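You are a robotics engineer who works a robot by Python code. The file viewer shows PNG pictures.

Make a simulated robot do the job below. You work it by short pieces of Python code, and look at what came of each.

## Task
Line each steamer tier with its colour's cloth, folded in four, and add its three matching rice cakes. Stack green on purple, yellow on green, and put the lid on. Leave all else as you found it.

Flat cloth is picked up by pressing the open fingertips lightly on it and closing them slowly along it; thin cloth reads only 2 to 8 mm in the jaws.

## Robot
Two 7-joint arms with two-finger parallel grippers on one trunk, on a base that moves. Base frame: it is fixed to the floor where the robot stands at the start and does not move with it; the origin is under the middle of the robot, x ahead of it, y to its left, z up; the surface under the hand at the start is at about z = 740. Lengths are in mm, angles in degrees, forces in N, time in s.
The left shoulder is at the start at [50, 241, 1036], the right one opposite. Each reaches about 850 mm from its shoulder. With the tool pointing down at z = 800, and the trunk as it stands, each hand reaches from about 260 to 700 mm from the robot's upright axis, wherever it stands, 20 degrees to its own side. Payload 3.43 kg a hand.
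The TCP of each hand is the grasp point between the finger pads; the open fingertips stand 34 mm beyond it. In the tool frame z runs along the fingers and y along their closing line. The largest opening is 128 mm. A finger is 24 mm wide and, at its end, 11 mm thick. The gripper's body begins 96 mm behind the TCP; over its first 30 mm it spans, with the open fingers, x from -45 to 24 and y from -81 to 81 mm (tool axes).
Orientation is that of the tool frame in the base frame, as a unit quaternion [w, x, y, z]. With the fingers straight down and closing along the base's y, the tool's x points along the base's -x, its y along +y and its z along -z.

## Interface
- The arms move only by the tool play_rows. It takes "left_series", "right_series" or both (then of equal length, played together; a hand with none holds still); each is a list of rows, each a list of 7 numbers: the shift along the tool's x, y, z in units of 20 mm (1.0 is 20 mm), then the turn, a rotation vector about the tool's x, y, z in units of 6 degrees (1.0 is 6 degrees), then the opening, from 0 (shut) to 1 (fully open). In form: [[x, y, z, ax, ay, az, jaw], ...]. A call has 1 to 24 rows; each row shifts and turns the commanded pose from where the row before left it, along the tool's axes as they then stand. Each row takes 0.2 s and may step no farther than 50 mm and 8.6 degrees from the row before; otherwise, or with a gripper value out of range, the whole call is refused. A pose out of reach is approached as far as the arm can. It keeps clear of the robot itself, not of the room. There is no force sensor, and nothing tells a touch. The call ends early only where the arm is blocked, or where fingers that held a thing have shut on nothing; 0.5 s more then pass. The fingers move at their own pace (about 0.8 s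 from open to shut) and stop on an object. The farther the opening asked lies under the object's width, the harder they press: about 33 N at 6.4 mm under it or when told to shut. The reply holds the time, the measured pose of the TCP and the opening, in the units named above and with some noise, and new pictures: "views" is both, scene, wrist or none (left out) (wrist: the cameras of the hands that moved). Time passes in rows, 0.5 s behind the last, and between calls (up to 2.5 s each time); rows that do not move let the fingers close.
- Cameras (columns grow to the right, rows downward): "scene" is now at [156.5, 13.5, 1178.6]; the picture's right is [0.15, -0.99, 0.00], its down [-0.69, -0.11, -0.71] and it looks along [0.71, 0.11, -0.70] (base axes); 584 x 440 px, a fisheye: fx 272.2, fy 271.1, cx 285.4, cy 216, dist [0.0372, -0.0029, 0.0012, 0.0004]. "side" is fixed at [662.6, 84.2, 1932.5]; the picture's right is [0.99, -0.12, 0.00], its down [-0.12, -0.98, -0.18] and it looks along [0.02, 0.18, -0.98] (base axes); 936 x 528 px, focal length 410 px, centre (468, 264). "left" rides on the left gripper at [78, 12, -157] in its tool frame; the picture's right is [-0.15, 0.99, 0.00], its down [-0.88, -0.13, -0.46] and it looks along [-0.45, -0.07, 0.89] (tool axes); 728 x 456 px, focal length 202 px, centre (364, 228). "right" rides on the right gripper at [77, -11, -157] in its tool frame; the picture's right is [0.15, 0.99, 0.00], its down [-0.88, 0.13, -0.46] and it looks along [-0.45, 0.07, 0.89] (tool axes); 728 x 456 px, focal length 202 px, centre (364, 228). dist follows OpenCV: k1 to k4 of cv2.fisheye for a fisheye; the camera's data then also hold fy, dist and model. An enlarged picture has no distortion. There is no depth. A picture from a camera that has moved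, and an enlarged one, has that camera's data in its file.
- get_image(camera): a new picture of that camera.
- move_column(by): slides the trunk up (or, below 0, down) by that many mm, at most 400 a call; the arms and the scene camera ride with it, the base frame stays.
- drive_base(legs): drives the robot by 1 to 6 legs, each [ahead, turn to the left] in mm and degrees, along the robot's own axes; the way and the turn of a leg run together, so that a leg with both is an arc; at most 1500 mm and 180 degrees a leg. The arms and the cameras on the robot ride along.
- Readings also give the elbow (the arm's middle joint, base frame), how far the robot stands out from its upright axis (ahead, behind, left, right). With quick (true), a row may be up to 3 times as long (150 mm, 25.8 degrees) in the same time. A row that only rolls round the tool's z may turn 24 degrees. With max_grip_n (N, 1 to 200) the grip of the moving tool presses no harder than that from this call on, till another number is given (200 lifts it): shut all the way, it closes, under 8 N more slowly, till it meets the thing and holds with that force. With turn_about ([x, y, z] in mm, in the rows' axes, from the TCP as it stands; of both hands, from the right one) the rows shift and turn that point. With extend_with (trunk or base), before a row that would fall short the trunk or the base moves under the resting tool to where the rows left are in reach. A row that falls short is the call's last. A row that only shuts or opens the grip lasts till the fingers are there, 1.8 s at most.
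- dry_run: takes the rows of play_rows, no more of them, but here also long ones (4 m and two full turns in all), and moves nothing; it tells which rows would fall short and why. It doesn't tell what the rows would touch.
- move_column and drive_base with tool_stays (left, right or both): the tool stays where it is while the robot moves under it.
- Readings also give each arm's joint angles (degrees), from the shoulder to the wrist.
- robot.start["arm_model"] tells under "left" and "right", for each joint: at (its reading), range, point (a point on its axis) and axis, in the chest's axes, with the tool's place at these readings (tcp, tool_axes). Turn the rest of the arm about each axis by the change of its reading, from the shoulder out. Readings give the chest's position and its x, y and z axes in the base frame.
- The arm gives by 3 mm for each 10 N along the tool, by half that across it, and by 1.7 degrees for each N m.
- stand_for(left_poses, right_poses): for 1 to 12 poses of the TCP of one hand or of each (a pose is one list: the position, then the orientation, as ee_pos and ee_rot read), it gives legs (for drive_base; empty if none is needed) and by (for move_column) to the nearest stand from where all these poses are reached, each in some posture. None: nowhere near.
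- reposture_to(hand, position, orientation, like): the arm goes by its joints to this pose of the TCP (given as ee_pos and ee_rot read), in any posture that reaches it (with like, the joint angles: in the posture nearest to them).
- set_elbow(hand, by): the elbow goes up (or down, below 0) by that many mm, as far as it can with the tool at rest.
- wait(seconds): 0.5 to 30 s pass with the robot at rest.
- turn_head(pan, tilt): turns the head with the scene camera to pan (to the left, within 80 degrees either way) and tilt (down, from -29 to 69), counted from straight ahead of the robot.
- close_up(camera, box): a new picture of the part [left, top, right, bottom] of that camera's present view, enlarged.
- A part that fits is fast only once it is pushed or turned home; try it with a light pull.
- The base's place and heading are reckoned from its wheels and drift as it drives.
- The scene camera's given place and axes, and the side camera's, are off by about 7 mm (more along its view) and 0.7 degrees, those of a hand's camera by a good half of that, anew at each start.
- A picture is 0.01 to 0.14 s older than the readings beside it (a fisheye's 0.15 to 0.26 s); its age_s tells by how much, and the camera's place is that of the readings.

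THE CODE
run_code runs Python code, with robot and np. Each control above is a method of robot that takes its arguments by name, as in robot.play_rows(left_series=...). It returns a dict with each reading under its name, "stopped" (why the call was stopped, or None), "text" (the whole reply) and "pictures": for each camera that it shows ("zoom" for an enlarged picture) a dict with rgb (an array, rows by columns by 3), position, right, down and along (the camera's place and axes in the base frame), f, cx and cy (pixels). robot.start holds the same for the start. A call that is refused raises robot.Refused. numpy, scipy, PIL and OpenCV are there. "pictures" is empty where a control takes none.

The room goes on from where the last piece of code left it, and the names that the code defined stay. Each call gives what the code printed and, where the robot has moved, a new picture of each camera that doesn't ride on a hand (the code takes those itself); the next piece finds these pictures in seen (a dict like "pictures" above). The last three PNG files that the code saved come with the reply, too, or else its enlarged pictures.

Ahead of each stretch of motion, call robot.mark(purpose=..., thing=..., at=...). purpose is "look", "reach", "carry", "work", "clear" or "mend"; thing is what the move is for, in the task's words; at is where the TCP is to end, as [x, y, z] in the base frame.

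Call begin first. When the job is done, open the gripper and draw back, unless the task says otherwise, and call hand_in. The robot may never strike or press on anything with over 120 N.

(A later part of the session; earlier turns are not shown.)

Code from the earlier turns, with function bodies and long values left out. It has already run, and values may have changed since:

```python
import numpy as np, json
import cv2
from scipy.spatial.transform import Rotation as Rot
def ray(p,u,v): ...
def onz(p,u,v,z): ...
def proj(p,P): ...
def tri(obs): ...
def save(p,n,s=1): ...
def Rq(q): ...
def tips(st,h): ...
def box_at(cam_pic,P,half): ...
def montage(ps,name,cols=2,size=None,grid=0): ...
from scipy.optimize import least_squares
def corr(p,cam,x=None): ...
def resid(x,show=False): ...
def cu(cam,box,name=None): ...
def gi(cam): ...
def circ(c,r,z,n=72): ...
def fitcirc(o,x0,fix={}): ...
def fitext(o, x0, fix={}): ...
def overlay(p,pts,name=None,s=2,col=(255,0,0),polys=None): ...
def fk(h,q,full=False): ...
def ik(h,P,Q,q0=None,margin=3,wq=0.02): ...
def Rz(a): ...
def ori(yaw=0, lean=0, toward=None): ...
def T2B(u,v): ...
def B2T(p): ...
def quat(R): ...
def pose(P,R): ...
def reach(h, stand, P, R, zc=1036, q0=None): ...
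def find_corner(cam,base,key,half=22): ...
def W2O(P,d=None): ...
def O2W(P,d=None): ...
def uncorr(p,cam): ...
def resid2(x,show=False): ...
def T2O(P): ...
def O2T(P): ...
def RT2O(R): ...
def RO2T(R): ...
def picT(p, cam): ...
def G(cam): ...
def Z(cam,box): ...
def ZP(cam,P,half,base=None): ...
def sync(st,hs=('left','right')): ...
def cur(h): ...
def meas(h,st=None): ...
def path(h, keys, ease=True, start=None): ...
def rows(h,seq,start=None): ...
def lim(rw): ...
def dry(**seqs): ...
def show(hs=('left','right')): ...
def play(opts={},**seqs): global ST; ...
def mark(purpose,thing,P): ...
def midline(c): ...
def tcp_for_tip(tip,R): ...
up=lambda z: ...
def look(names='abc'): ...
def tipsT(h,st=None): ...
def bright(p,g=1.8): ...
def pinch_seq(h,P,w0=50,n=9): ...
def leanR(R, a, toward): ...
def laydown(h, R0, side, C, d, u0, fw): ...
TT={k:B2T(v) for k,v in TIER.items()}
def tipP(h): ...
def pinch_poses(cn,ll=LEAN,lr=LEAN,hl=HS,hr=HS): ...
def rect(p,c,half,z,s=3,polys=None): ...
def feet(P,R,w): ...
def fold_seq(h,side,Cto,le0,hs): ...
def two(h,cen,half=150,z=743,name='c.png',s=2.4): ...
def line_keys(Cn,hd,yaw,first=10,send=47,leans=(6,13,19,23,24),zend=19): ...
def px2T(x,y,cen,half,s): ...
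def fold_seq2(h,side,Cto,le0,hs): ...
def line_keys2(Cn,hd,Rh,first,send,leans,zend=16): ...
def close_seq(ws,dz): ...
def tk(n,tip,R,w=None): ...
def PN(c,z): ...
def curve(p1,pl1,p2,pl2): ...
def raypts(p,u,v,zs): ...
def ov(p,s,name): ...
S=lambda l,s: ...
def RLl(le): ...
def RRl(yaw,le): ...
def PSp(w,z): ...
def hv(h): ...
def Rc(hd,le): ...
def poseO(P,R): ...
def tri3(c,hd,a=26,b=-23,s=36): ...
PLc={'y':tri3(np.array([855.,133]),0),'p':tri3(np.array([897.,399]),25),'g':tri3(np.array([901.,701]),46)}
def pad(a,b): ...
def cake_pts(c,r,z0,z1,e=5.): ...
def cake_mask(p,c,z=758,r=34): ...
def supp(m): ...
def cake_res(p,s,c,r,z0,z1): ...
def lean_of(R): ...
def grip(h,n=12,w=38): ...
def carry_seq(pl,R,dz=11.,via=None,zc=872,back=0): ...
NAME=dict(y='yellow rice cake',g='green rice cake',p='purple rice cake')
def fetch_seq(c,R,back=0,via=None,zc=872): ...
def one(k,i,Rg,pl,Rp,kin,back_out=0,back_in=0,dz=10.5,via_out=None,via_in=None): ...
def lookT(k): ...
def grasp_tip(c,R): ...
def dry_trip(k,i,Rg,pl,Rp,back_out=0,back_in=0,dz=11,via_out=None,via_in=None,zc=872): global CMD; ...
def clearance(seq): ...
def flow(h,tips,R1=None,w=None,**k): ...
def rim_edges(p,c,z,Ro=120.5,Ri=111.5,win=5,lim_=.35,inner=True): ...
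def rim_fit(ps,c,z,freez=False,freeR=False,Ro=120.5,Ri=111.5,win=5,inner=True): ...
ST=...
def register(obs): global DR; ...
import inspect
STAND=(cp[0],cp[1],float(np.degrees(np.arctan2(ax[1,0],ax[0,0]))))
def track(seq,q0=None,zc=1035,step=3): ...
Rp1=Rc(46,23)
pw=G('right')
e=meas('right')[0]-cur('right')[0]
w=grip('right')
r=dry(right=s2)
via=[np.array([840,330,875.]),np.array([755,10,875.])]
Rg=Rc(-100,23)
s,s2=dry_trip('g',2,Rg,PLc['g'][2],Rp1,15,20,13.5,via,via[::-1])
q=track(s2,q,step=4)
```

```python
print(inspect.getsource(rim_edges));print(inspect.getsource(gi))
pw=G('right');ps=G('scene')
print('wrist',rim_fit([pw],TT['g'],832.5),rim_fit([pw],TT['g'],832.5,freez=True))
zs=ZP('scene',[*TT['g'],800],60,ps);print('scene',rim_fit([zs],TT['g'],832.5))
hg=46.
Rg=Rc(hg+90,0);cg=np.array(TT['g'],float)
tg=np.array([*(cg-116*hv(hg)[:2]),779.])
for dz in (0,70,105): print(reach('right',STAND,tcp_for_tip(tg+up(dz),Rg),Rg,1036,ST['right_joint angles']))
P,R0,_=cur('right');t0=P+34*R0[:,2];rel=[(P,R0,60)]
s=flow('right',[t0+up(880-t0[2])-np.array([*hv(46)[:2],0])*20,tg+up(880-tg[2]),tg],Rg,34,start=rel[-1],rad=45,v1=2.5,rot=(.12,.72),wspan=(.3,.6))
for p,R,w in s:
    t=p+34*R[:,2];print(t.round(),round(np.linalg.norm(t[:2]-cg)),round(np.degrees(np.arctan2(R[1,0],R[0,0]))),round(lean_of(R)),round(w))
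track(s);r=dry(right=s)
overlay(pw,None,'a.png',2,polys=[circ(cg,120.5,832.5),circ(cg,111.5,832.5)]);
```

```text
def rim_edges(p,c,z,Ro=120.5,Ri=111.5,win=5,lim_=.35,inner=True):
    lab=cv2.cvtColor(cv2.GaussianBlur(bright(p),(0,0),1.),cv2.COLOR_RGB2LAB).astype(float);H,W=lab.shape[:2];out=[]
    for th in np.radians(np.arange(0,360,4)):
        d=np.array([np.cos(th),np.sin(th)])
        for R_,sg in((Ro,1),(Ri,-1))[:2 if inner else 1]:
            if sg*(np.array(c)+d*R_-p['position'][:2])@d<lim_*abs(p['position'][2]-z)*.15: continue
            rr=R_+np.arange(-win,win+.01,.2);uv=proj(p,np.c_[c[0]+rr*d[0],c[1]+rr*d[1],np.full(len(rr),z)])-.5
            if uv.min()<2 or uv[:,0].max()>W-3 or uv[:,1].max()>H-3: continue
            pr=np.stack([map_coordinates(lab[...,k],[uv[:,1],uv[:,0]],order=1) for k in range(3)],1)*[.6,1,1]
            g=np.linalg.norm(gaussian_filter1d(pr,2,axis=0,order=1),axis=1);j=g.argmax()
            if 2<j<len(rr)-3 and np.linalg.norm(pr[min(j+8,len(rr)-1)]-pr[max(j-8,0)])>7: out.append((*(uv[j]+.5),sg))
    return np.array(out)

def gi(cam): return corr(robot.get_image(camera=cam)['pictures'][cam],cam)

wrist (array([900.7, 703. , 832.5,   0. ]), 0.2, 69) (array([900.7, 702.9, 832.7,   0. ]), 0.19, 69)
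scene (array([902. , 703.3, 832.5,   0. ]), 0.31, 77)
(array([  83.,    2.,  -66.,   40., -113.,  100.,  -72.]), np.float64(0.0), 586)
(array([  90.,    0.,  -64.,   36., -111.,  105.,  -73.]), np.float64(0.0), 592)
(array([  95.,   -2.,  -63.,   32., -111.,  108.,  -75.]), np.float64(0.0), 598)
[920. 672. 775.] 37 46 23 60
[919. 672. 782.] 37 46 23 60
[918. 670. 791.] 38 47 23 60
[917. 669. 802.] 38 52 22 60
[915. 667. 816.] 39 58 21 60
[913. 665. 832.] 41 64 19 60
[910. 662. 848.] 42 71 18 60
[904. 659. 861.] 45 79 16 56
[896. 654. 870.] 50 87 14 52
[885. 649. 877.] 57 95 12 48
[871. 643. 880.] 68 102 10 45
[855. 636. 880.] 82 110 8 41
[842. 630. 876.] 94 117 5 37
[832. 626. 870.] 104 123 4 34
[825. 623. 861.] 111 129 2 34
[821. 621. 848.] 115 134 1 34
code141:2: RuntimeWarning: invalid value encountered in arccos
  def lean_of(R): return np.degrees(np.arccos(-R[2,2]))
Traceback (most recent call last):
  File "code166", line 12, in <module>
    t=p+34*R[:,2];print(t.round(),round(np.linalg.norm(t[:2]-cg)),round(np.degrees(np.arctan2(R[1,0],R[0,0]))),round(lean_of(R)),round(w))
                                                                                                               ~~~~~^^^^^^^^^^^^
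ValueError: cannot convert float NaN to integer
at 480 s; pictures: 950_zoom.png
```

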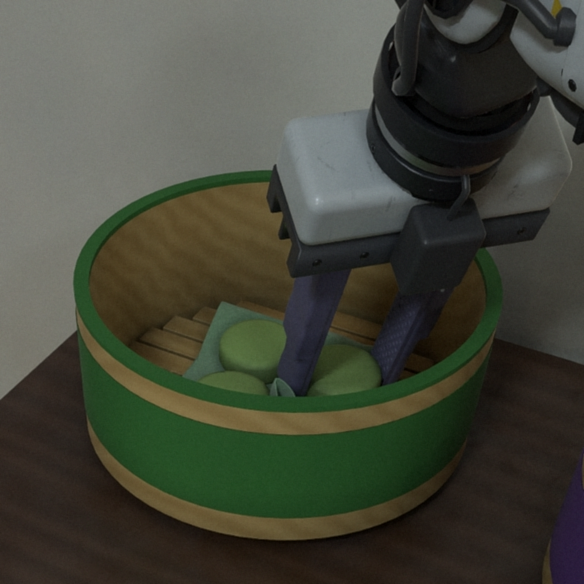

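```python
def lean_of(R): return np.degrees(np.arccos(np.clip(-R[2,2],-1,1)))
cg=np.array([900.7,703.0]);tg=np.array([*(cg-116*hv(hg)[:2]),779.])
s0=flow('right',[t0+up(880-t0[2])-np.array([*hv(46)[:2],0])*25,tg+up(880-tg[2]),tg],Rg,34,start=rel[-1],rad=45,v1=2.5,rot=(.12,.72),wspan=(.3,.6))
tips=np.array([p+34*R[:,2] for p,R,w in s0]);n=len(s0)
fr=np.clip((tips[:,:2]-t0[:2])@(tg-t0)[:2]/np.sum((tg-t0)[:2]**2),0,1)
x=np.clip((np.arange(1,n+1)/n-.14)/(.76-.14),0,1);x=.7*x+.3*x*x*(3-2*x)
s=[]
for i in range(n):
    R=ori(46+180+90*x[i],23*(1-fr[i]),46);s.append((tcp_for_tip(tips[i],R),R,s0[i][2]))
s[-1]=(tcp_for_tip(tg,Rg),Rg,34)
print(n,lim(rows('right',s)[0]))
for p,R,w in s:
    t=p+34*R[:,2];print(t.round(),round(np.linalg.norm(t[:2]-cg)),round(np.degrees(np.arctan2(R[1,0],R[0,0]))),round(lean_of(R)),round(w))
track(s,step=2);r=dry(right=s)
```

```text
23 (np.float64(17.3), np.float64(7.9))
[920. 672. 775.] 36 46 23 60
[919. 671. 782.] 37 46 23 60
[918. 670. 790.] 37 46 22 60
[916. 668. 801.] 38 50 22 60
[914. 666. 815.] 40 56 21 60
[911. 663. 831.] 41 62 20 60
[908. 660. 848.] 44 69 19 60
[902. 656. 861.] 47 75 18 56
[893. 652. 870.] 52 82 16 52
[882. 646. 877.] 59 89 14 48
[869. 640. 880.] 71 96 11 45
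[854. 634. 879.] 84 103 7 41
[841. 628. 876.] 95 110 5 37
[832. 624. 870.] 105 117 3 34
[825. 622. 860.] 111 123 1 34
[821. 620. 848.] 115 129 0 34
[820. 620. 832.] 116 134 0 34
[820. 620. 817.] 116 136 0 34
[820. 620. 804.] 116 136 0 34
[820. 620. 794.] 116 136 0 34
[820. 620. 787.] 116 136 0 34
[820. 620. 782.] 116 136 0 34
[820. 620. 779.] 116 136 0 34
0 [920. 672. 775.] [  81.    5.  -67.   38. -119.   75.   14.] 0.0 589
2 [918. 670. 790.] [  83.    5.  -67.   39. -118.   77.   15.] 0.0 589
4 [914. 666. 815.] [  86.    5.  -67.   39. -116.   80.    5.] 0.0 589
6 [908. 660. 848.] [  89.    5.  -67.   38. -114.   85.   -7.] 0.0 590
8 [893. 652. 870.] [  92.    3.  -67.   36. -112.   90.  -22.] 0.0 593
10 [869. 640. 880.] [  94.    2.  -67.   34. -109.   96.  -36.] 0.0 595
12 [841. 628. 876.] [  95.    1.  -68.   34. -107.  102.  -49.] 0.0 595
14 [825. 622. 860.] [  93.    1.  -69.   36. -106.  104.  -60.] 0.0 593
16 [820. 620. 832.] [  90.    2.  -70.   38. -106.  102.  -69.] 0.0 589
18 [820. 620. 804.] [  87.    3.  -71.   40. -106.  100.  -71.] 0.0 587
20 [820. 620. 787.] [  86.    3.  -71.   41. -107.   99.  -71.] 0.0 586
22 [820. 620. 779.] [  85.    3.  -72.   41. -107.   98.  -71.] 0.0 585
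right 23 rows, max step (np.float64(17.3), np.float64(7.9))
every row is in reach
at 480 s; pictures: scene, side
```

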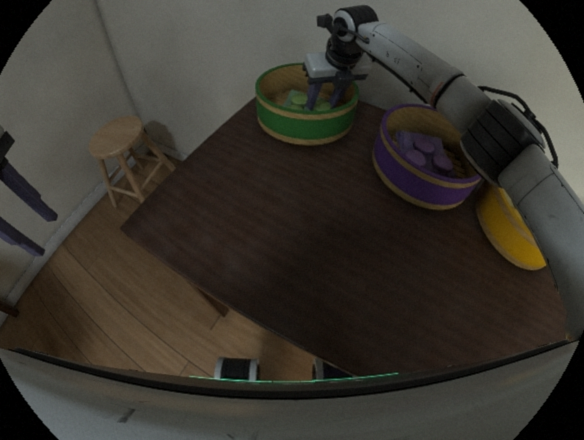

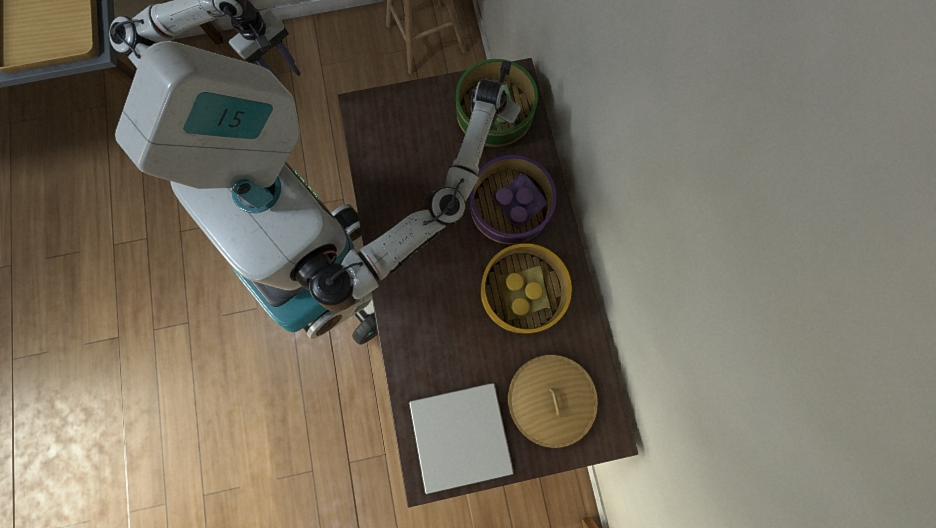

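```python
mark('clear',NAME['g'],cur('right')[0]);assert play(right=rel)
mark('reach','green steamer tier',s[-1][0]);assert play(right=s)
pw=G('right');PW0=pw
print('wrist',rim_fit([pw],cg,832.5),rim_fit([pw],cg,832.5,freez=True))
zs=ZP('scene',[*cg,800],60);zd=ZP('side',[*cg,780],45)
montage([overlay(pw,None,s=1,polys=[circ(cg,120.5,832.5),circ(cg,111.5,832.5)]),bright(zs),bright(zd),bright(ZP('right',[*(cg-50*hv(46)[:2]),770],100))],'c.png')
```

```text
NOTE ["right joints allow a turn about the tool's z of: [160.0, -190.0]"]
right T [911.9 663.4 802.3] err [0.3, -0.01, -0.59] rot err [ 0.1 -0.2 -0.1] w 59.7 q [80.9, 4.9, -67.0, 38.3, -118.8, 73.7, 14.6] elbow [682. 346. 995.]
t 481.2 base [222.0, 394.9, 34.5] chest z 1036.5
NOTE ["right joints allow a turn about the tool's z of: [250.0, -100.0]"]
right T [821.1 619.4 812.5] err [0.98, -0.12, -0.5] rot err [-0.2  0.1 -0.1] w 33.8 q [85.6, 3.0, -73.6, 40.1, -105.3, 97.0, -70.7] elbow [ 679.  358. 1018.]
t 486.1 base [222.0, 394.9, 34.5] chest z 1036.5
wrist (array([903.1, 701.9, 832.5,   0. ]), 0.23, 61) (array([903.4, 702.7, 831.8,   0. ]), 0.16, 60)
c.png tile 936 584
at 486 s; pictures: scene, side, c.png
```

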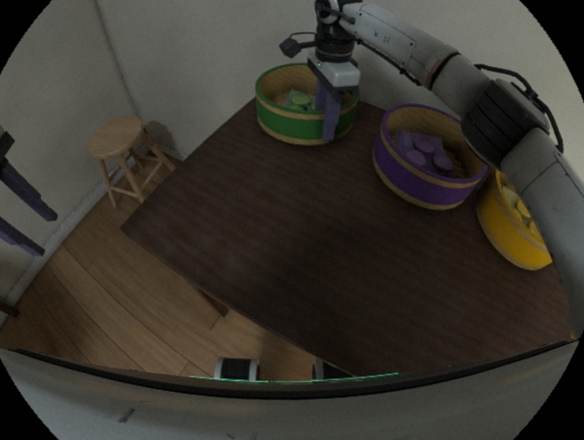

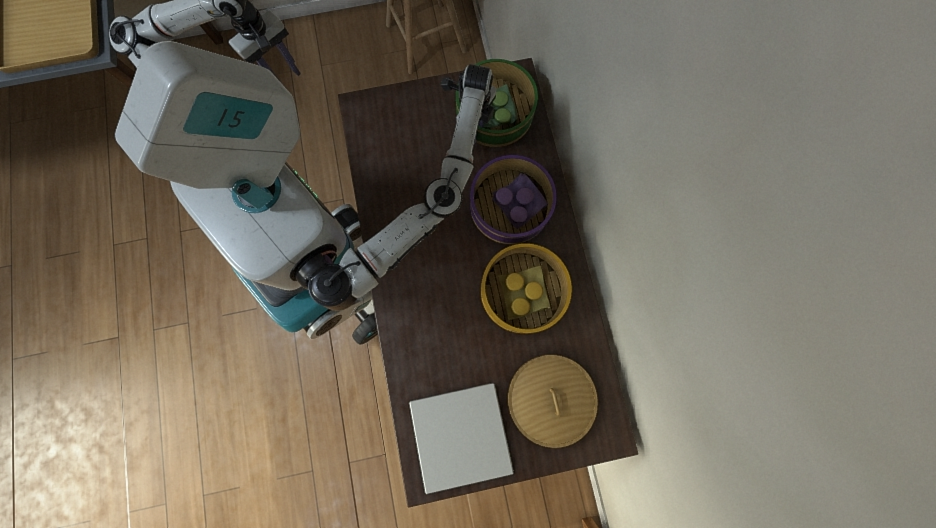

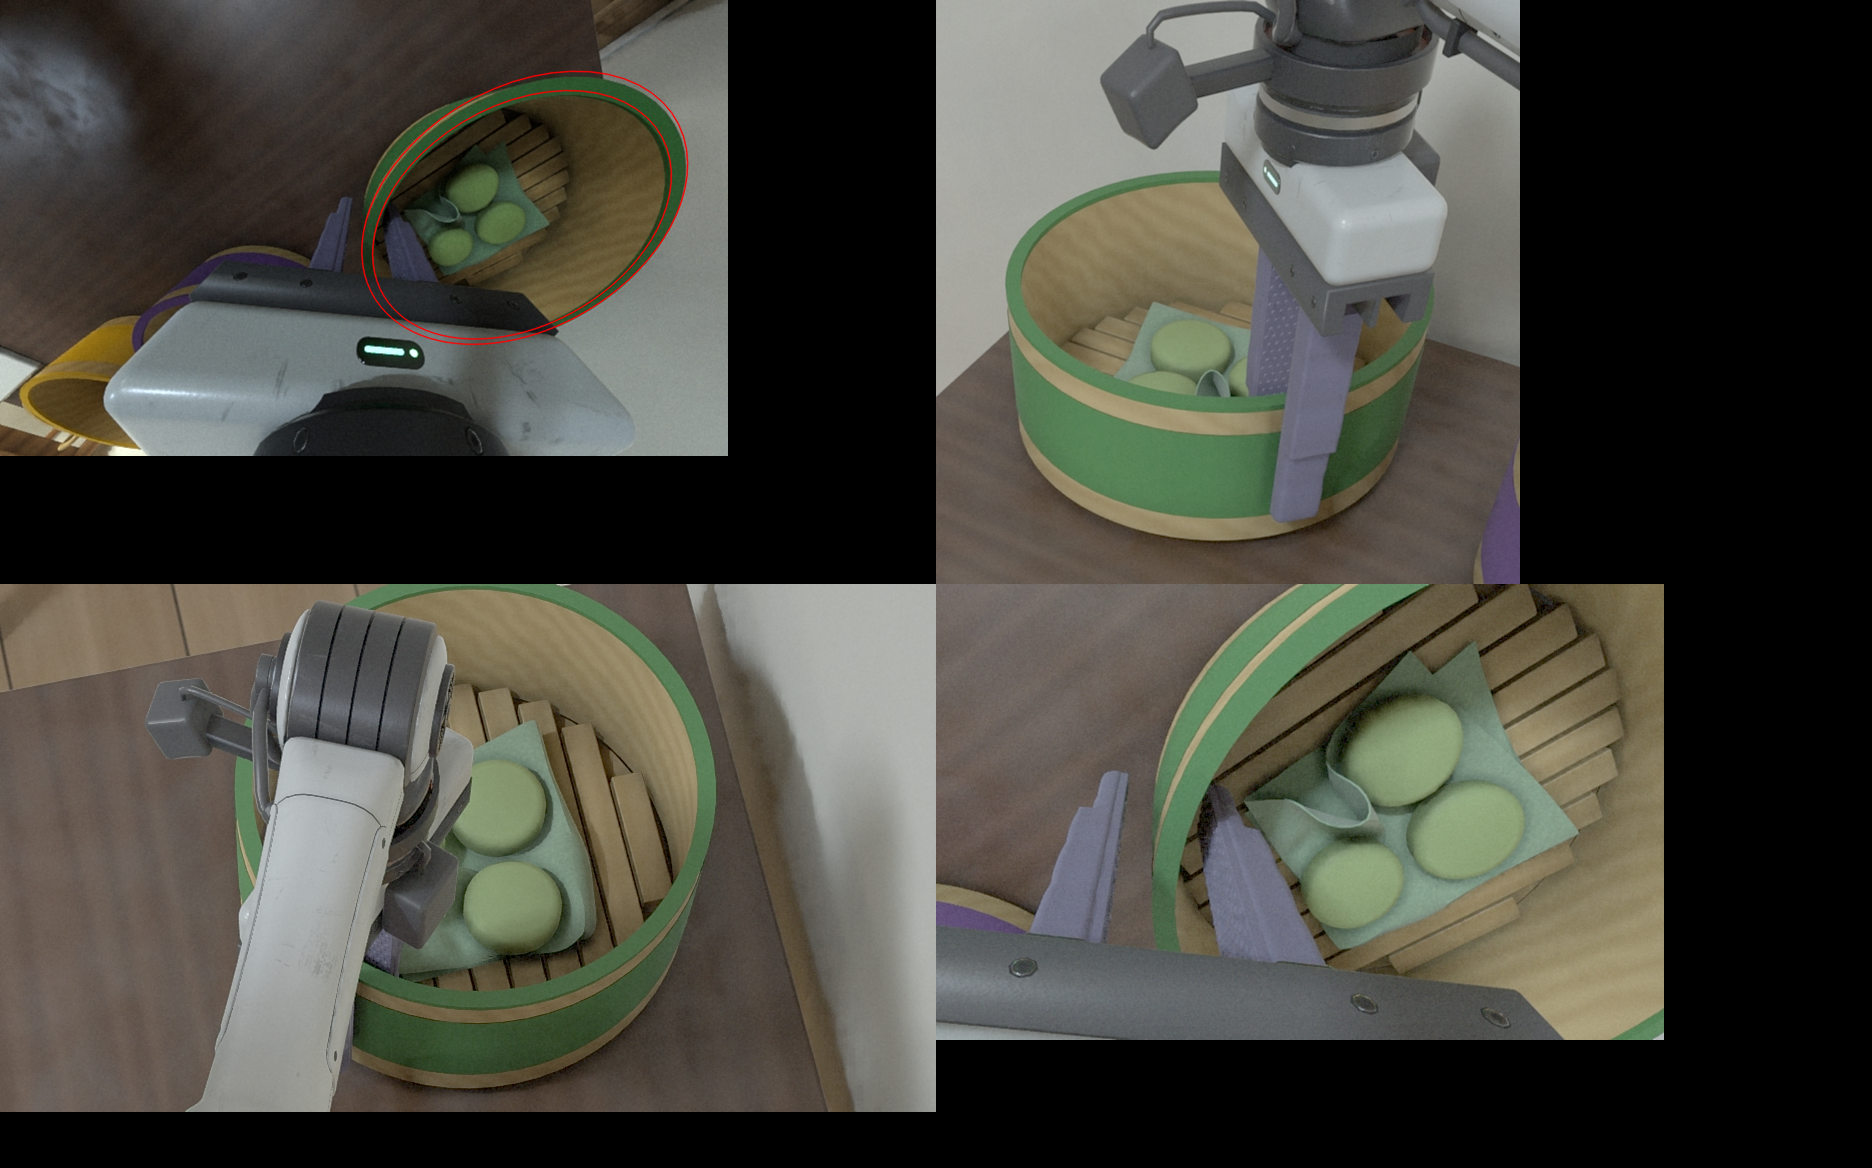

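```python
def ringR(x): return Rot.from_rotvec(np.radians([x[3],x[4],0])).as_matrix()
def ring(x,r,dz=0,n=90):
    th=np.linspace(0,2*np.pi,n,endpoint=False);return x[:3]+np.c_[r*np.cos(th),r*np.sin(th),np.full(n,dz)]@ringR(x).T
def inring(p,x):
    Q=ringR(x);q=dict(p);q['position']=Q.T@(p['position']-x[:3])+[0,0,800]
    for k in('right','down','along'): q[k]=Q.T@p[k]
    return q
def ring_fit(ps,x0,free=(0,1,2,3,4),Ro=120.5,Ri=111.5,wins=(5,3,2),inner=True):
    x=np.array(x0,float);free=list(free)
    for wn in wins:
        E=[(p,rim_edges(inring(p,x),[0,0],800,Ro,Ri,wn,inner=inner)) for p in ps]
        RAY=[(np.array([ray(p,u,v)[1] for u,v,_ in e]),p['position'],e[:,2]) for p,e in E if len(e)]
        def f(y):
            q=x.copy();q[free]=y;Q=ringR(q);out=[]
            for D,o,sg in RAY:
                D2=D@Q;o2=Q.T@(o-q[:3]);out.append(np.linalg.norm((o2+D2*(-o2[2]/D2[:,2])[:,None])[:,:2],axis=1)-np.where(sg>0,Ro,Ri))
            return np.concatenate(out)
        r=least_squares(f,x[free],loss='cauchy',f_scale=.4);x[free]=r.x
    return x,round(float(np.median(np.abs(r.fun))),2),len(r.fun)
def rings(x): return [ring(x,120.5),ring(x,111.5)]
np.set_printoptions(precision=2,suppress=True)
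mark('reach','green steamer tier',cur('right')[0])
w=grip('right',200,0);print('w',w)
PW1=G('right');M1=meas('right');XW1=ring_fit([PW1],[903,702,832.5,0,0]);print('wrist gripped',XW1)
ZS1=ZP('scene',[*cg,800],60);print('scene',ring_fit([ZS1],[902,703,832.5,0,0],free=(0,1)))
ZD1=ZP('side',[*cg,800],45);print('side',ring_fit([ZD1],[901,703,832.5,0,0],free=(0,1)))
assert 6<w<13
s=flow('right',[tg+up(20)],None,0,v0=2,v1=3,acc=2,vmax=8)
mark('carry','green steamer tier',np.array([*(np.array(TT['p'])-116*hv(46)[:2]),779+84+34]));assert play(right=s)
PW2=G('right');M2=meas('right');XW2=ring_fit([PW2],XW1[0]+[0,0,19,0,0],wins=(8,5,3,2));print('wrist lifted',XW2)
ZS2=ZP('scene',[*cg,810],60);ZD2=ZP('side',[*cg,800],45)
montage([overlay(PW2,None,s=1,polys=rings(XW2[0])),overlay(dict(ZS2,rgb=bright(ZS2)),None,s=1,polys=rings(XW2[0])),overlay(ZD2,None,s=1,polys=rings(XW2[0]))],'c.png')
```

```text
NOTE ["right joints allow a turn about the tool's z of: [250.0, -100.0]"]
right T [820.47 620.29 812.4 ] err [0.36, 0.74, -0.6] rot err [-0.15 -0.06 -0.14] w 9.4 q [85.5, 3.0, -73.7, 40.2, -105.3, 96.9, -70.5] elbow [ 679.  358. 1018.]
t 486.9 base [222.0, 394.9, 34.5] chest z 1036.5
w 9.4
wrist gripped (array([903.34, 702.73, 831.5 ,   0.2 ,  -0.03]), 0.14, 61)
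scene (array([902.04, 703.39, 832.5 ,   0.  ,   0.  ]), 0.41, 65)
side (array([901.35, 705.11, 832.5 ,   0.  ,   0.  ]), 0.2, 70)
NOTE ["right joints allow a turn about the tool's z of: [250.0, -100.0]"]
right T [820.61 619.58 832.3 ] err [0.49, 0.02, -0.7] rot err [ 0.21 -0.09 -0.29] w 9.4 q [87.3, 3.5, -73.1, 41.1, -104.5, 98.5, -70.0] elbow [ 680.  355. 1028.]
t 489.0 base [222.0, 394.9, 34.5] chest z 1036.5
wrist lifted (array([903.25, 702.22, 851.94,   0.46,   0.04]), 0.03, 60)
c.png tile 936 584
at 489 s; pictures: scene, side, c.png
```

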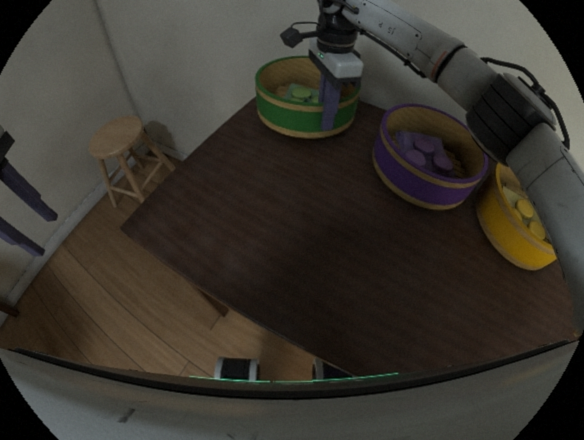

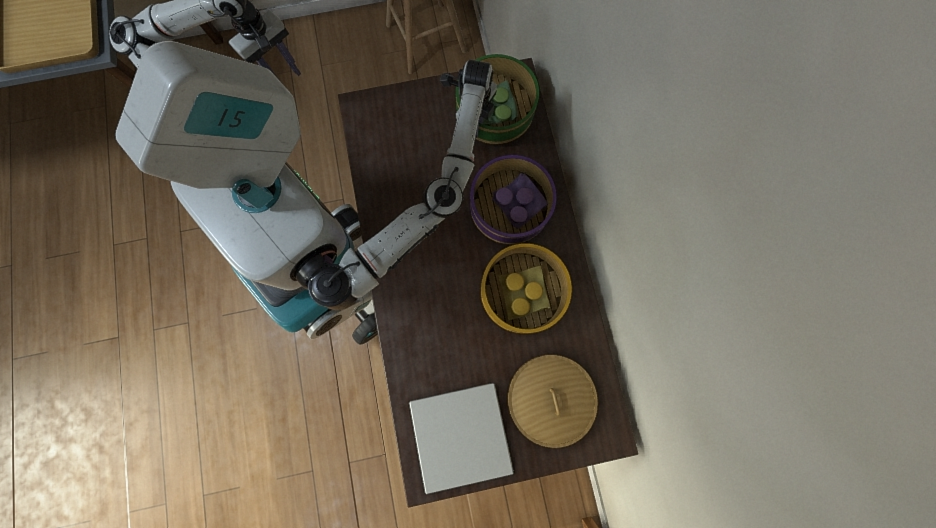

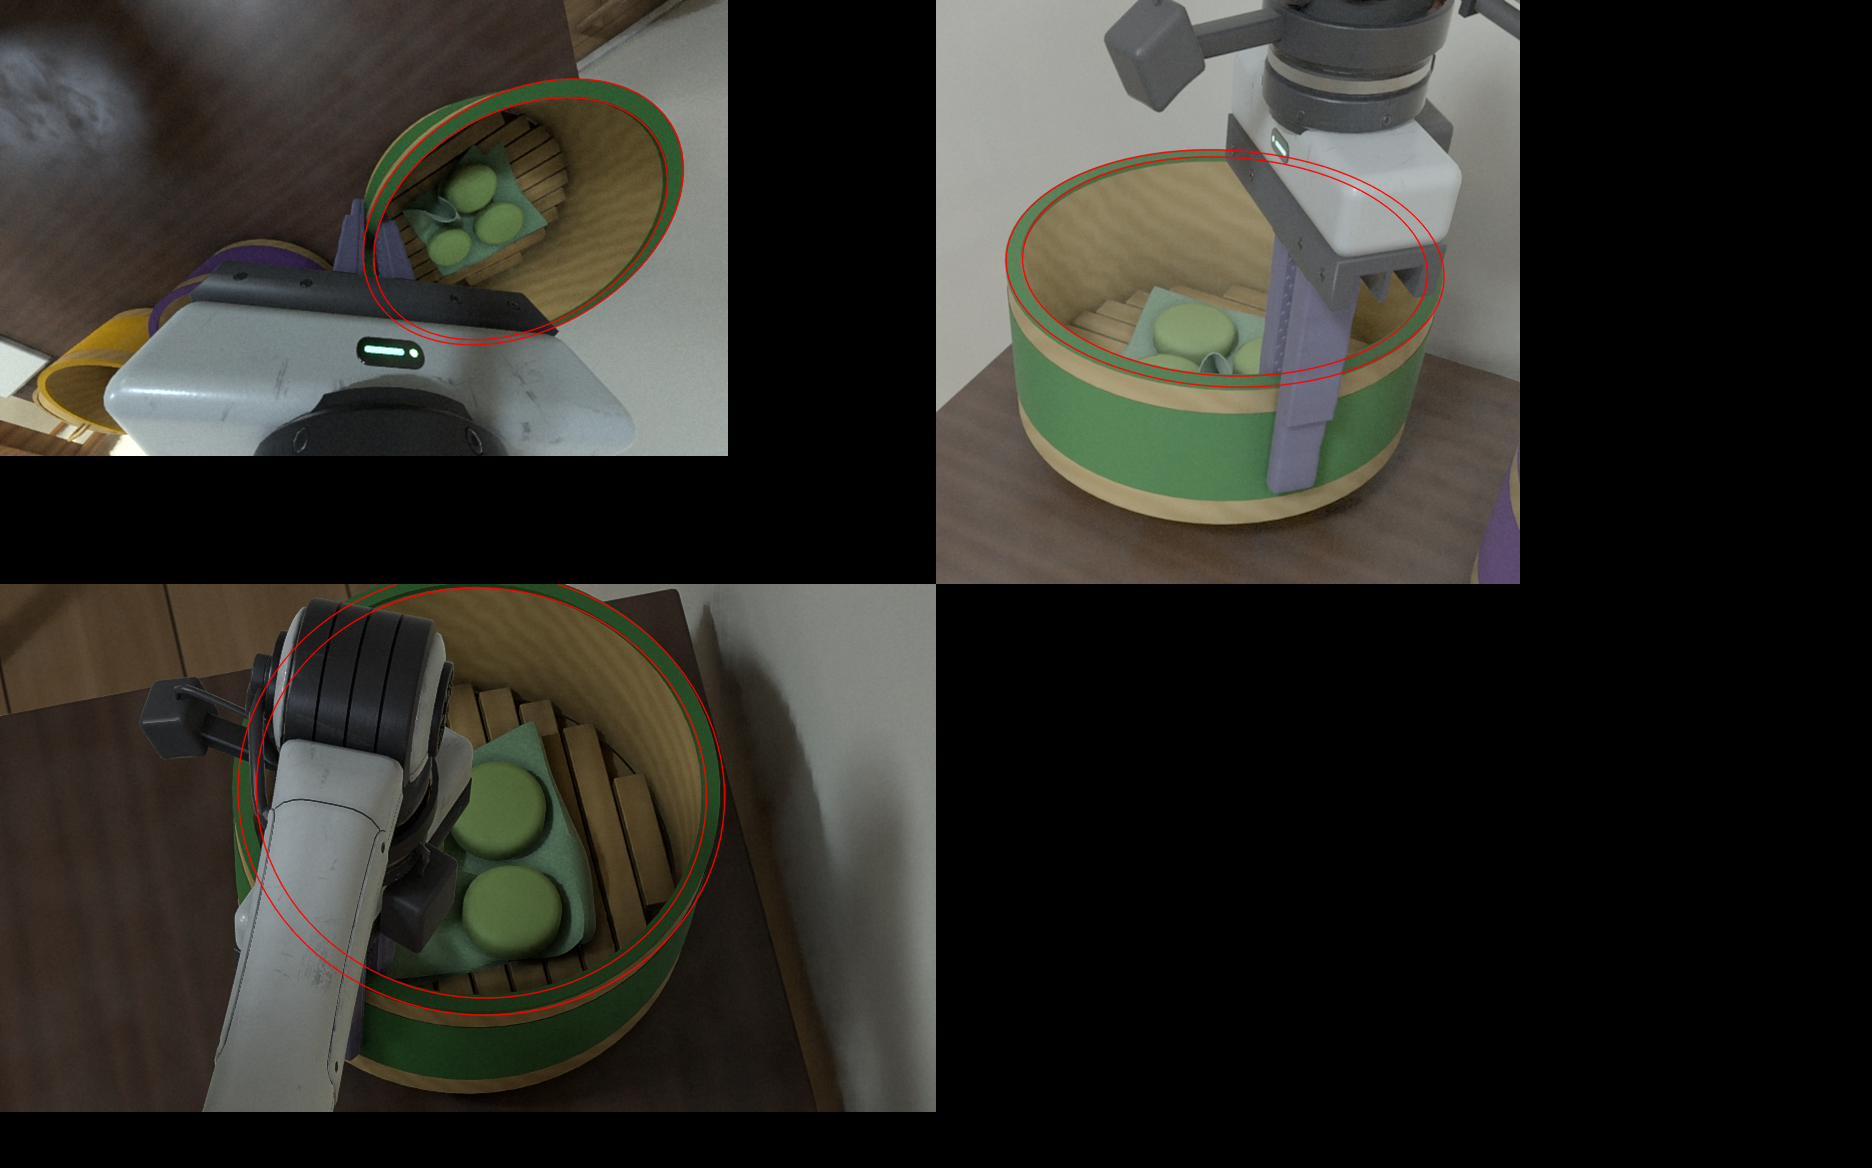

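```python
ZSp=ZP('scene',[*TT['p'],800],70);ZDp=ZP('side',[*TT['p'],800],50)
XSp=ring_fit([ZSp],[*TT['p'],832.5,0,0],free=(0,1));XDp=ring_fit([ZDp],[*TT['p'],832.5,0,0],free=(0,1));print('purple scene',XSp,'side',XDp)
cp=np.array([878.7,392.9]);off=np.array([902.,703.])-tg[:2]
tp=np.array([*(cp-off),779+104.])
s=flow('right',[tg+up(116)+[-8,-15,0],tp+up(12),tp],None,0,v0=3,v1=2.5,acc=5,vmax=30,rad=[50,25])
for p,R,w in s:
    t=p+34*R[:,2];print(t.round(),'gap',round(np.linalg.norm(t[:2]+off-cp)-241),'foot over rim',round(t[2]-39-832.5))
track(s);r=dry(right=s)
```

```text
purple scene (array([879.16, 393.46, 832.5 ,   0.  ,   0.  ]), 0.56, 83) side (array([879.02, 393.81, 832.5 ,   0.  ,   0.  ]), 0.22, 82)
[820. 619. 804.] gap 69 foot over rim -67
[819. 617. 814.] gap 68 foot over rim -57
[818. 615. 829.] gap 65 foot over rim -43
[816. 612. 848.] gap 62 foot over rim -24
[814. 601. 869.] gap 51 foot over rim -3
[812. 578. 883.] gap 28 foot over rim 12
[810. 549. 891.] gap -1 foot over rim 19
[808. 521. 894.] gap -30 foot over rim 23
[806. 491. 895.] gap -59 foot over rim 24
[805. 462. 895.] gap -88 foot over rim 24
[803. 433. 895.] gap -117 foot over rim 24
[802. 404. 895.] gap -147 foot over rim 24
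[800. 376. 895.] gap -175 foot over rim 24
[799. 352. 895.] gap -199 foot over rim 23
[798. 333. 894.] gap -218 foot over rim 22
[797. 319. 892.] gap -232 foot over rim 20
[797. 310. 888.] gap -240 foot over rim 16
[797. 309. 883.] gap -241 foot over rim 12
0 [820. 619. 804.] [  88.    3.  -73.   41. -104.   99.  -70.] 0.0 586
3 [816. 612. 848.] [  92.    4.  -72.   43. -103.  104.  -69.] 0.0 583
6 [810. 549. 891.] [ 93.  17. -68.  62. -99. 111. -63.] 0.0 544
9 [805. 462. 895.] [ 92.  34. -69.  81. -92. 112. -59.] 0.0 490
12 [800. 376. 895.] [ 93.  50. -70.  94. -87. 112. -61.] 0.0 446
15 [797. 319. 892.] [ 92.  60. -69. 100. -85. 112. -65.] 0.0 424
17 [797. 309. 883.] [ 91.  62. -70. 101. -85. 111. -66.] 0.0 418
right 18 rows, max step (np.float64(29.2), np.float64(0.0))
every row is in reach
at 489 s; pictures: scene, side, 977_zoom.png, 979_zoom.png
```

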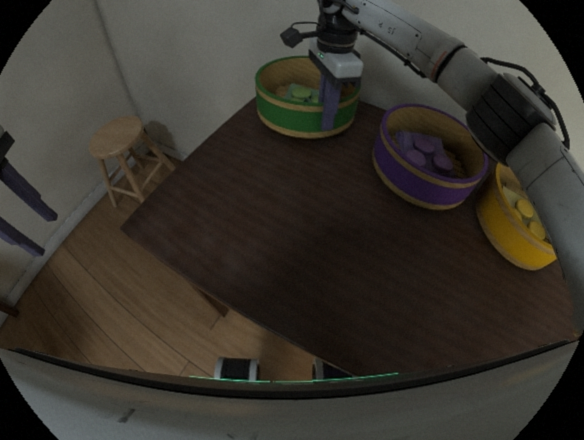

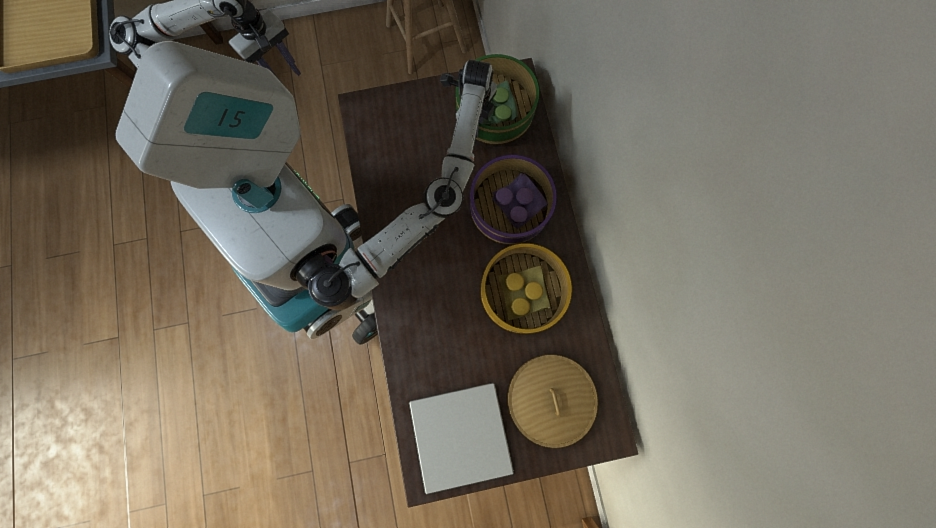

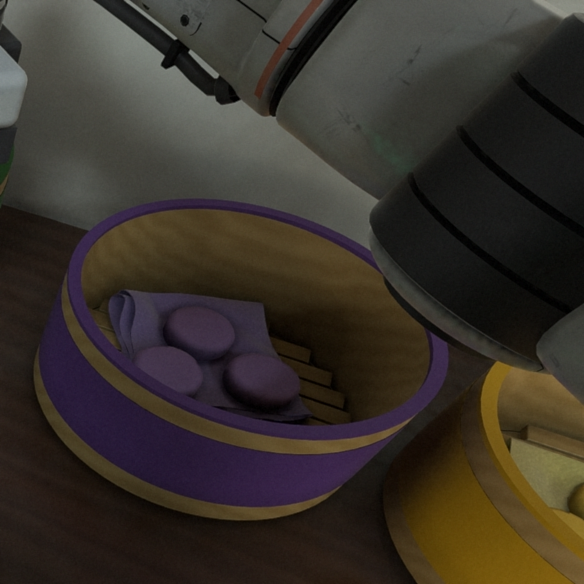

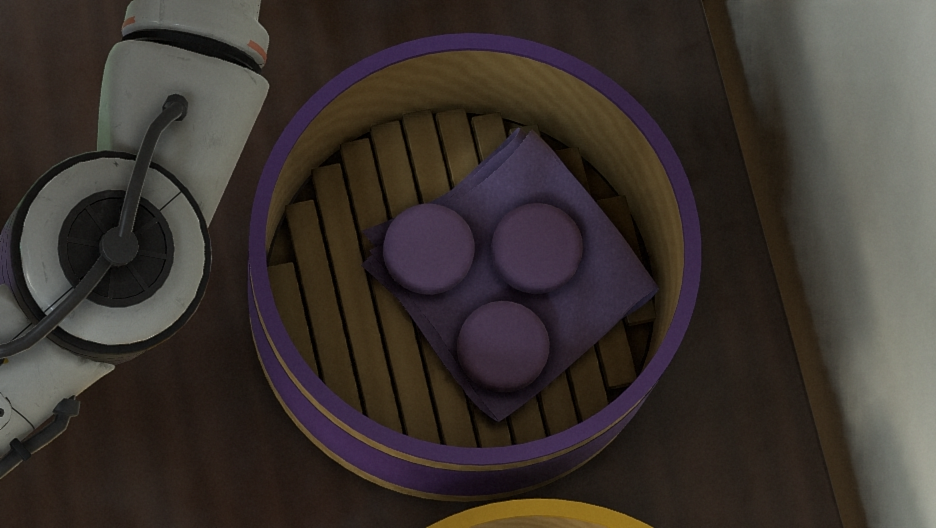

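```python
assert play(right=s)
x0=np.array([*cp,832.5+104,0,0])
PW3=G('right');XW3=ring_fit([PW3],x0+[1.3,-.5,-1,0,0],wins=(8,5,3,2));print('wrist green',XW3)
ZS3=ZP('scene',[*cp,850],80);ZD3=ZP('side',[*cp,880],50)
XS3=ring_fit([ZS3],x0,free=(0,1,2));XD3=ring_fit([ZD3],x0,free=(0,1));print('scene green',XS3,'side',XD3)
ZW3=ZP('right',[*(cp-110*hv(0)[:2]),832],70)
montage([overlay(PW3,None,s=1,polys=rings(XW3[0])),overlay(dict(ZS3,rgb=bright(ZS3)),None,s=1,polys=rings(x0)),overlay(dict(ZD3,rgb=bright(ZD3)),None,s=1,polys=rings(x0)),overlay(dict(ZW3,rgb=bright(ZW3)),None,s=1,polys=rings(np.array([*cp,832.5,0,0])))],'c.png')
```

```text
NOTE ["right joints allow a turn about the tool's z of: [240.0, -100.0]"]
right T [797.55 309.72 916.8 ] err [0.73, 0.26, -0.2] rot err [-0.1   0.05 -0.14] w 9.4 q [100.4, 62.7, -81.8, 101.0, -81.7, 106.3, -66.2] elbow [ 679.   47. 1067.]
t 493.8 base [222.0, 394.9, 34.5] chest z 1035.1
wrist green (array([879.96, 391.83, 936.4 ,   0.06,   0.36]), 0.17, 61)
scene green (array([885.91, 393.88, 933.63,   0.  ,   0.  ]), 0.41, 74) side (array([878.97, 394.04, 936.5 ,   0.  ,   0.  ]), 0.21, 64)
c.png tile 936 584
at 494 s; pictures: scene, side, c.png
```

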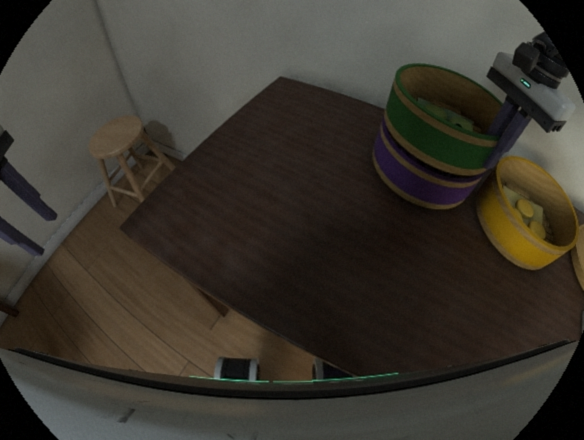

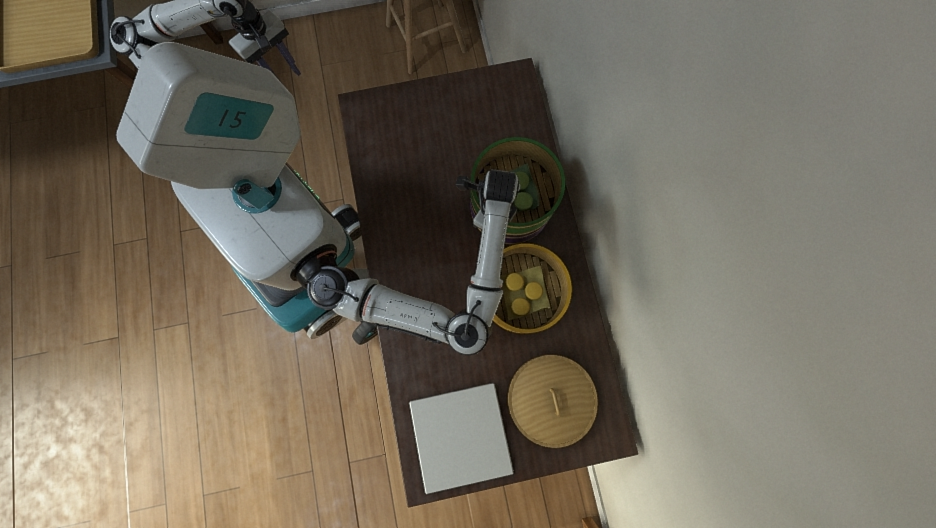

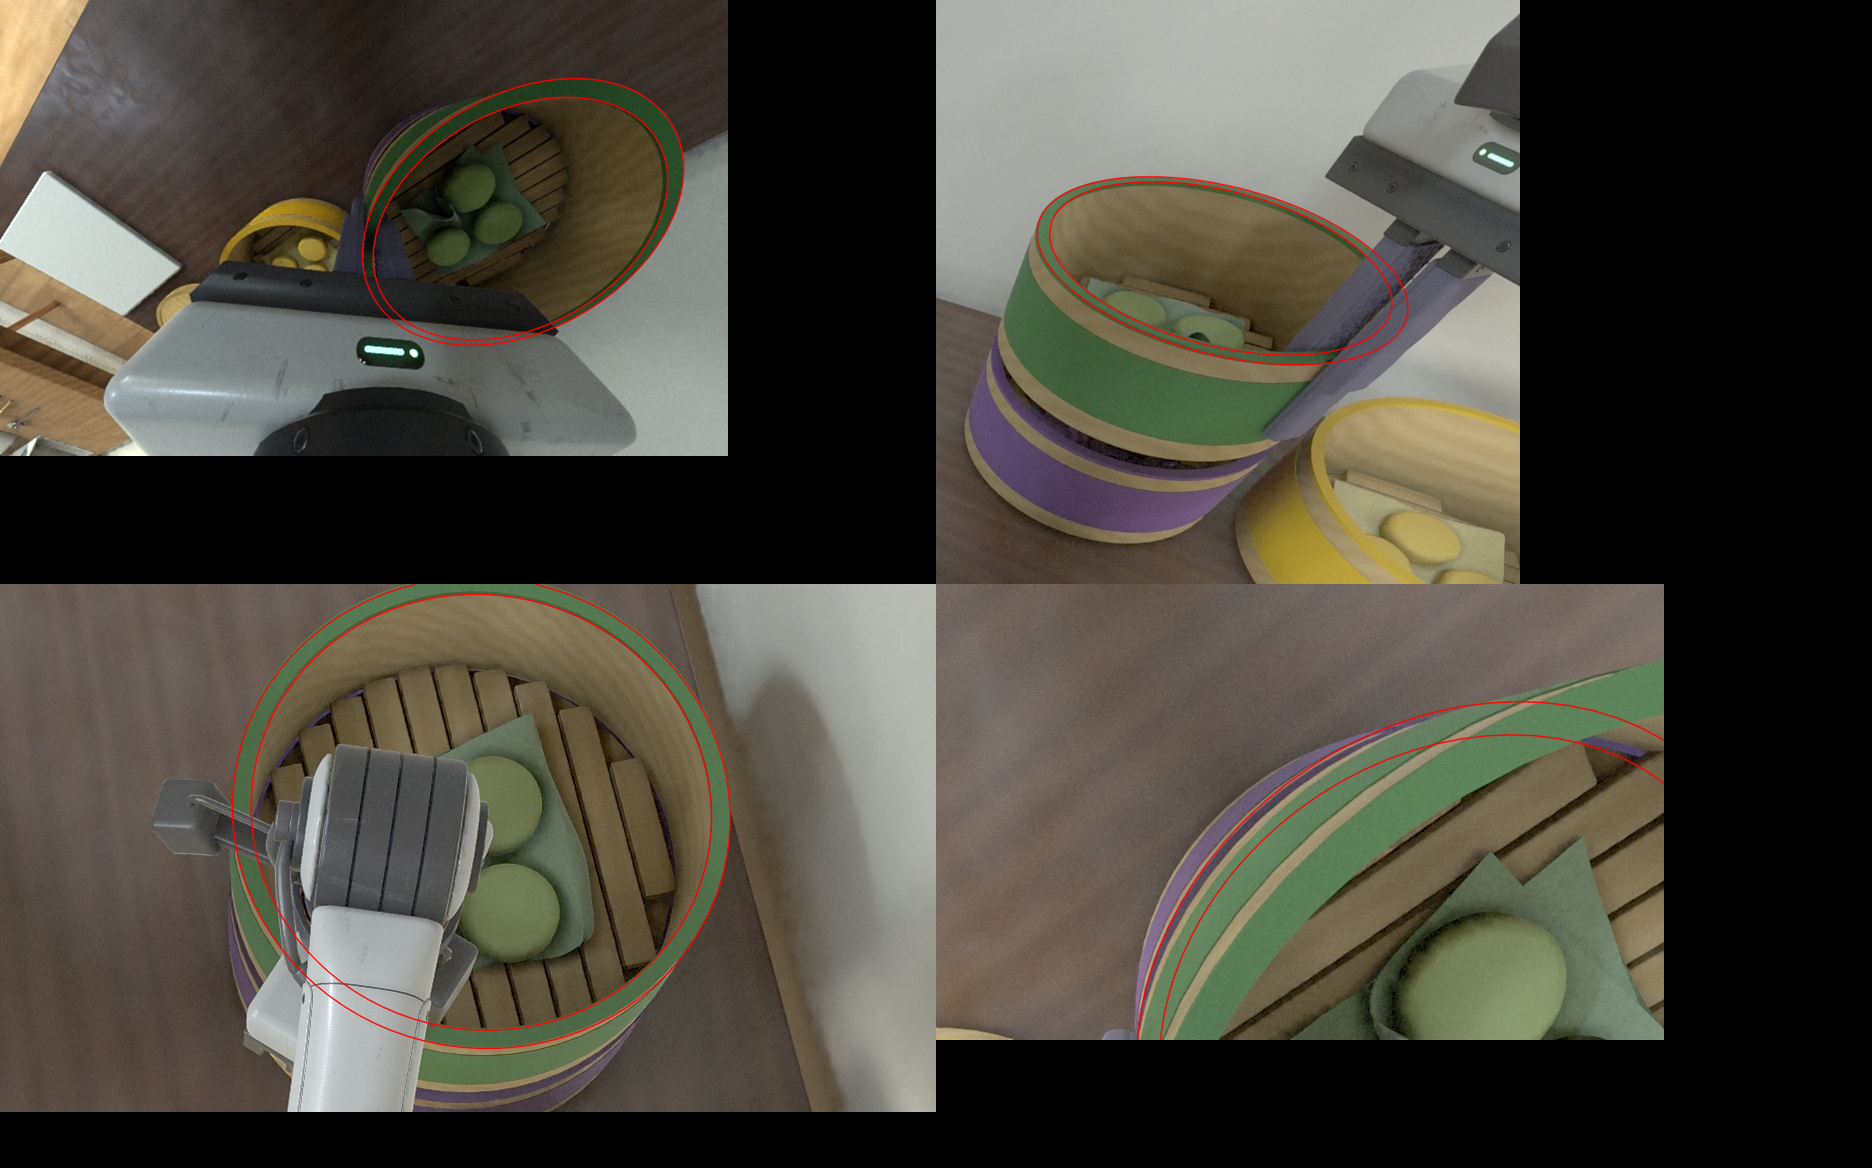

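```python
zz=ZP('scene',[*(cp-120*hv(0)[:2]),842],22)
xs=np.array([879.2,393.5,832.5,0,0])
a=overlay(dict(zz,rgb=bright(zz)),None,s=1.5,polys=[ring(xs,120.5,d,360) for d in (0,10,20,30)])
b=cv2.resize(bright(zz),None,fx=1.5,fy=1.5,interpolation=cv2.INTER_CUBIC)
montage([a,b],'c.png')
```

```text
c.png tile 876 876
at 494 s; pictures: c.png
```

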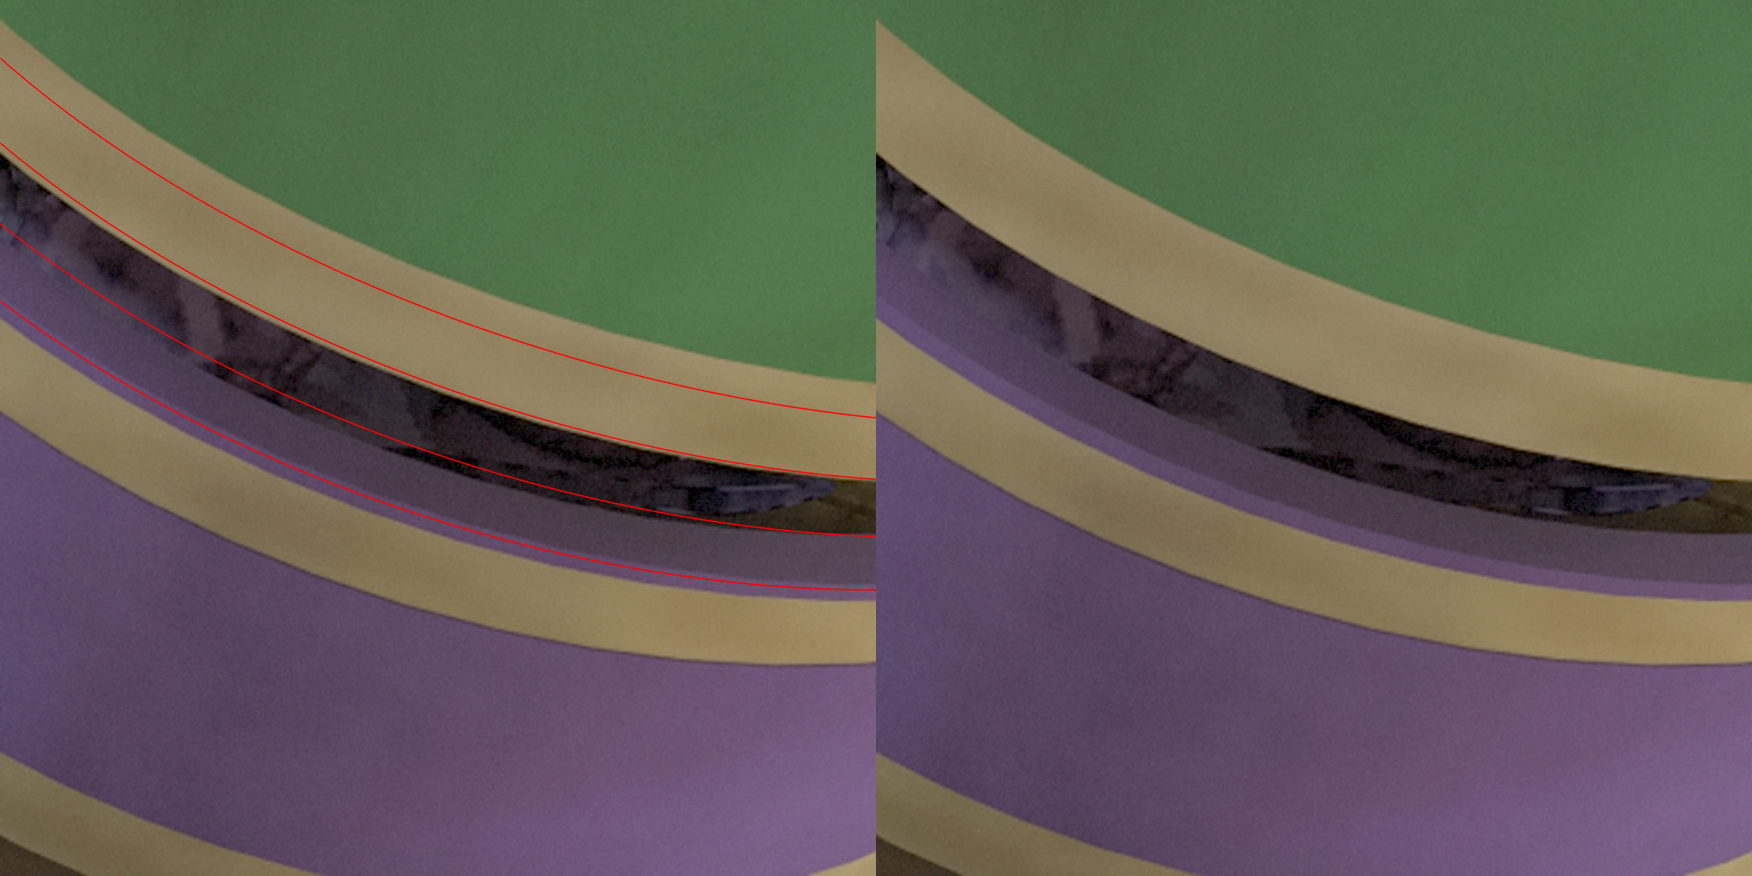

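```python
tp2=tp+up(-19.6)
s=flow('right',[tp2],None,0,v0=3,v1=1.2,acc=1.5,vmax=6)
print([round((p+34*R[:,2])[2],1) for p,R,w in s])
assert play(right=s)
x0=np.array([*cp,916.9,0,0])
PW4=G('right');XW4=ring_fit([PW4],x0+[1.3,-.5,0,0,0],wins=(8,5,3,2));print('wrist green',XW4)
zz=ZP('scene',[*(cp-120*hv(0)[:2]),842],22);ZS4=ZP('scene',[*cp,850],80);ZD4=ZP('side',[*cp,880],55)
print('side',ring_fit([ZD4],x0,free=(0,1)))
montage([bright(zz),bright(ZS4),bright(ZD4),bright(ZP('right',[*(cp-110*hv(0)[:2]),832],70))],'c.png')
```

```text
[np.float64(879.9), np.float64(875.8), np.float64(871.2), np.float64(867.5), np.float64(865.0), np.float64(863.4)]
NOTE ["right joints allow a turn about the tool's z of: [240.0, -100.0]"]
right T [797.29 310.14 898.3 ] err [0.47, 0.69, 0.9] rot err [-0.05 -0.1  -0.14] w 9.4 q [98.3, 63.5, -82.4, 102.5, -83.1, 103.8, -66.1] elbow [ 678.   45. 1060.]
t 495.2 base [222.0, 394.9, 34.5] chest z 1035.1
wrist green (array([879.88, 392.37, 918.13,   0.1 ,   0.1 ]), 0.19, 60)
side (array([879.31, 395.09, 916.9 ,   0.  ,   0.  ]), 0.22, 73)
c.png tile 936 584
at 495 s; pictures: scene, side, c.png
```

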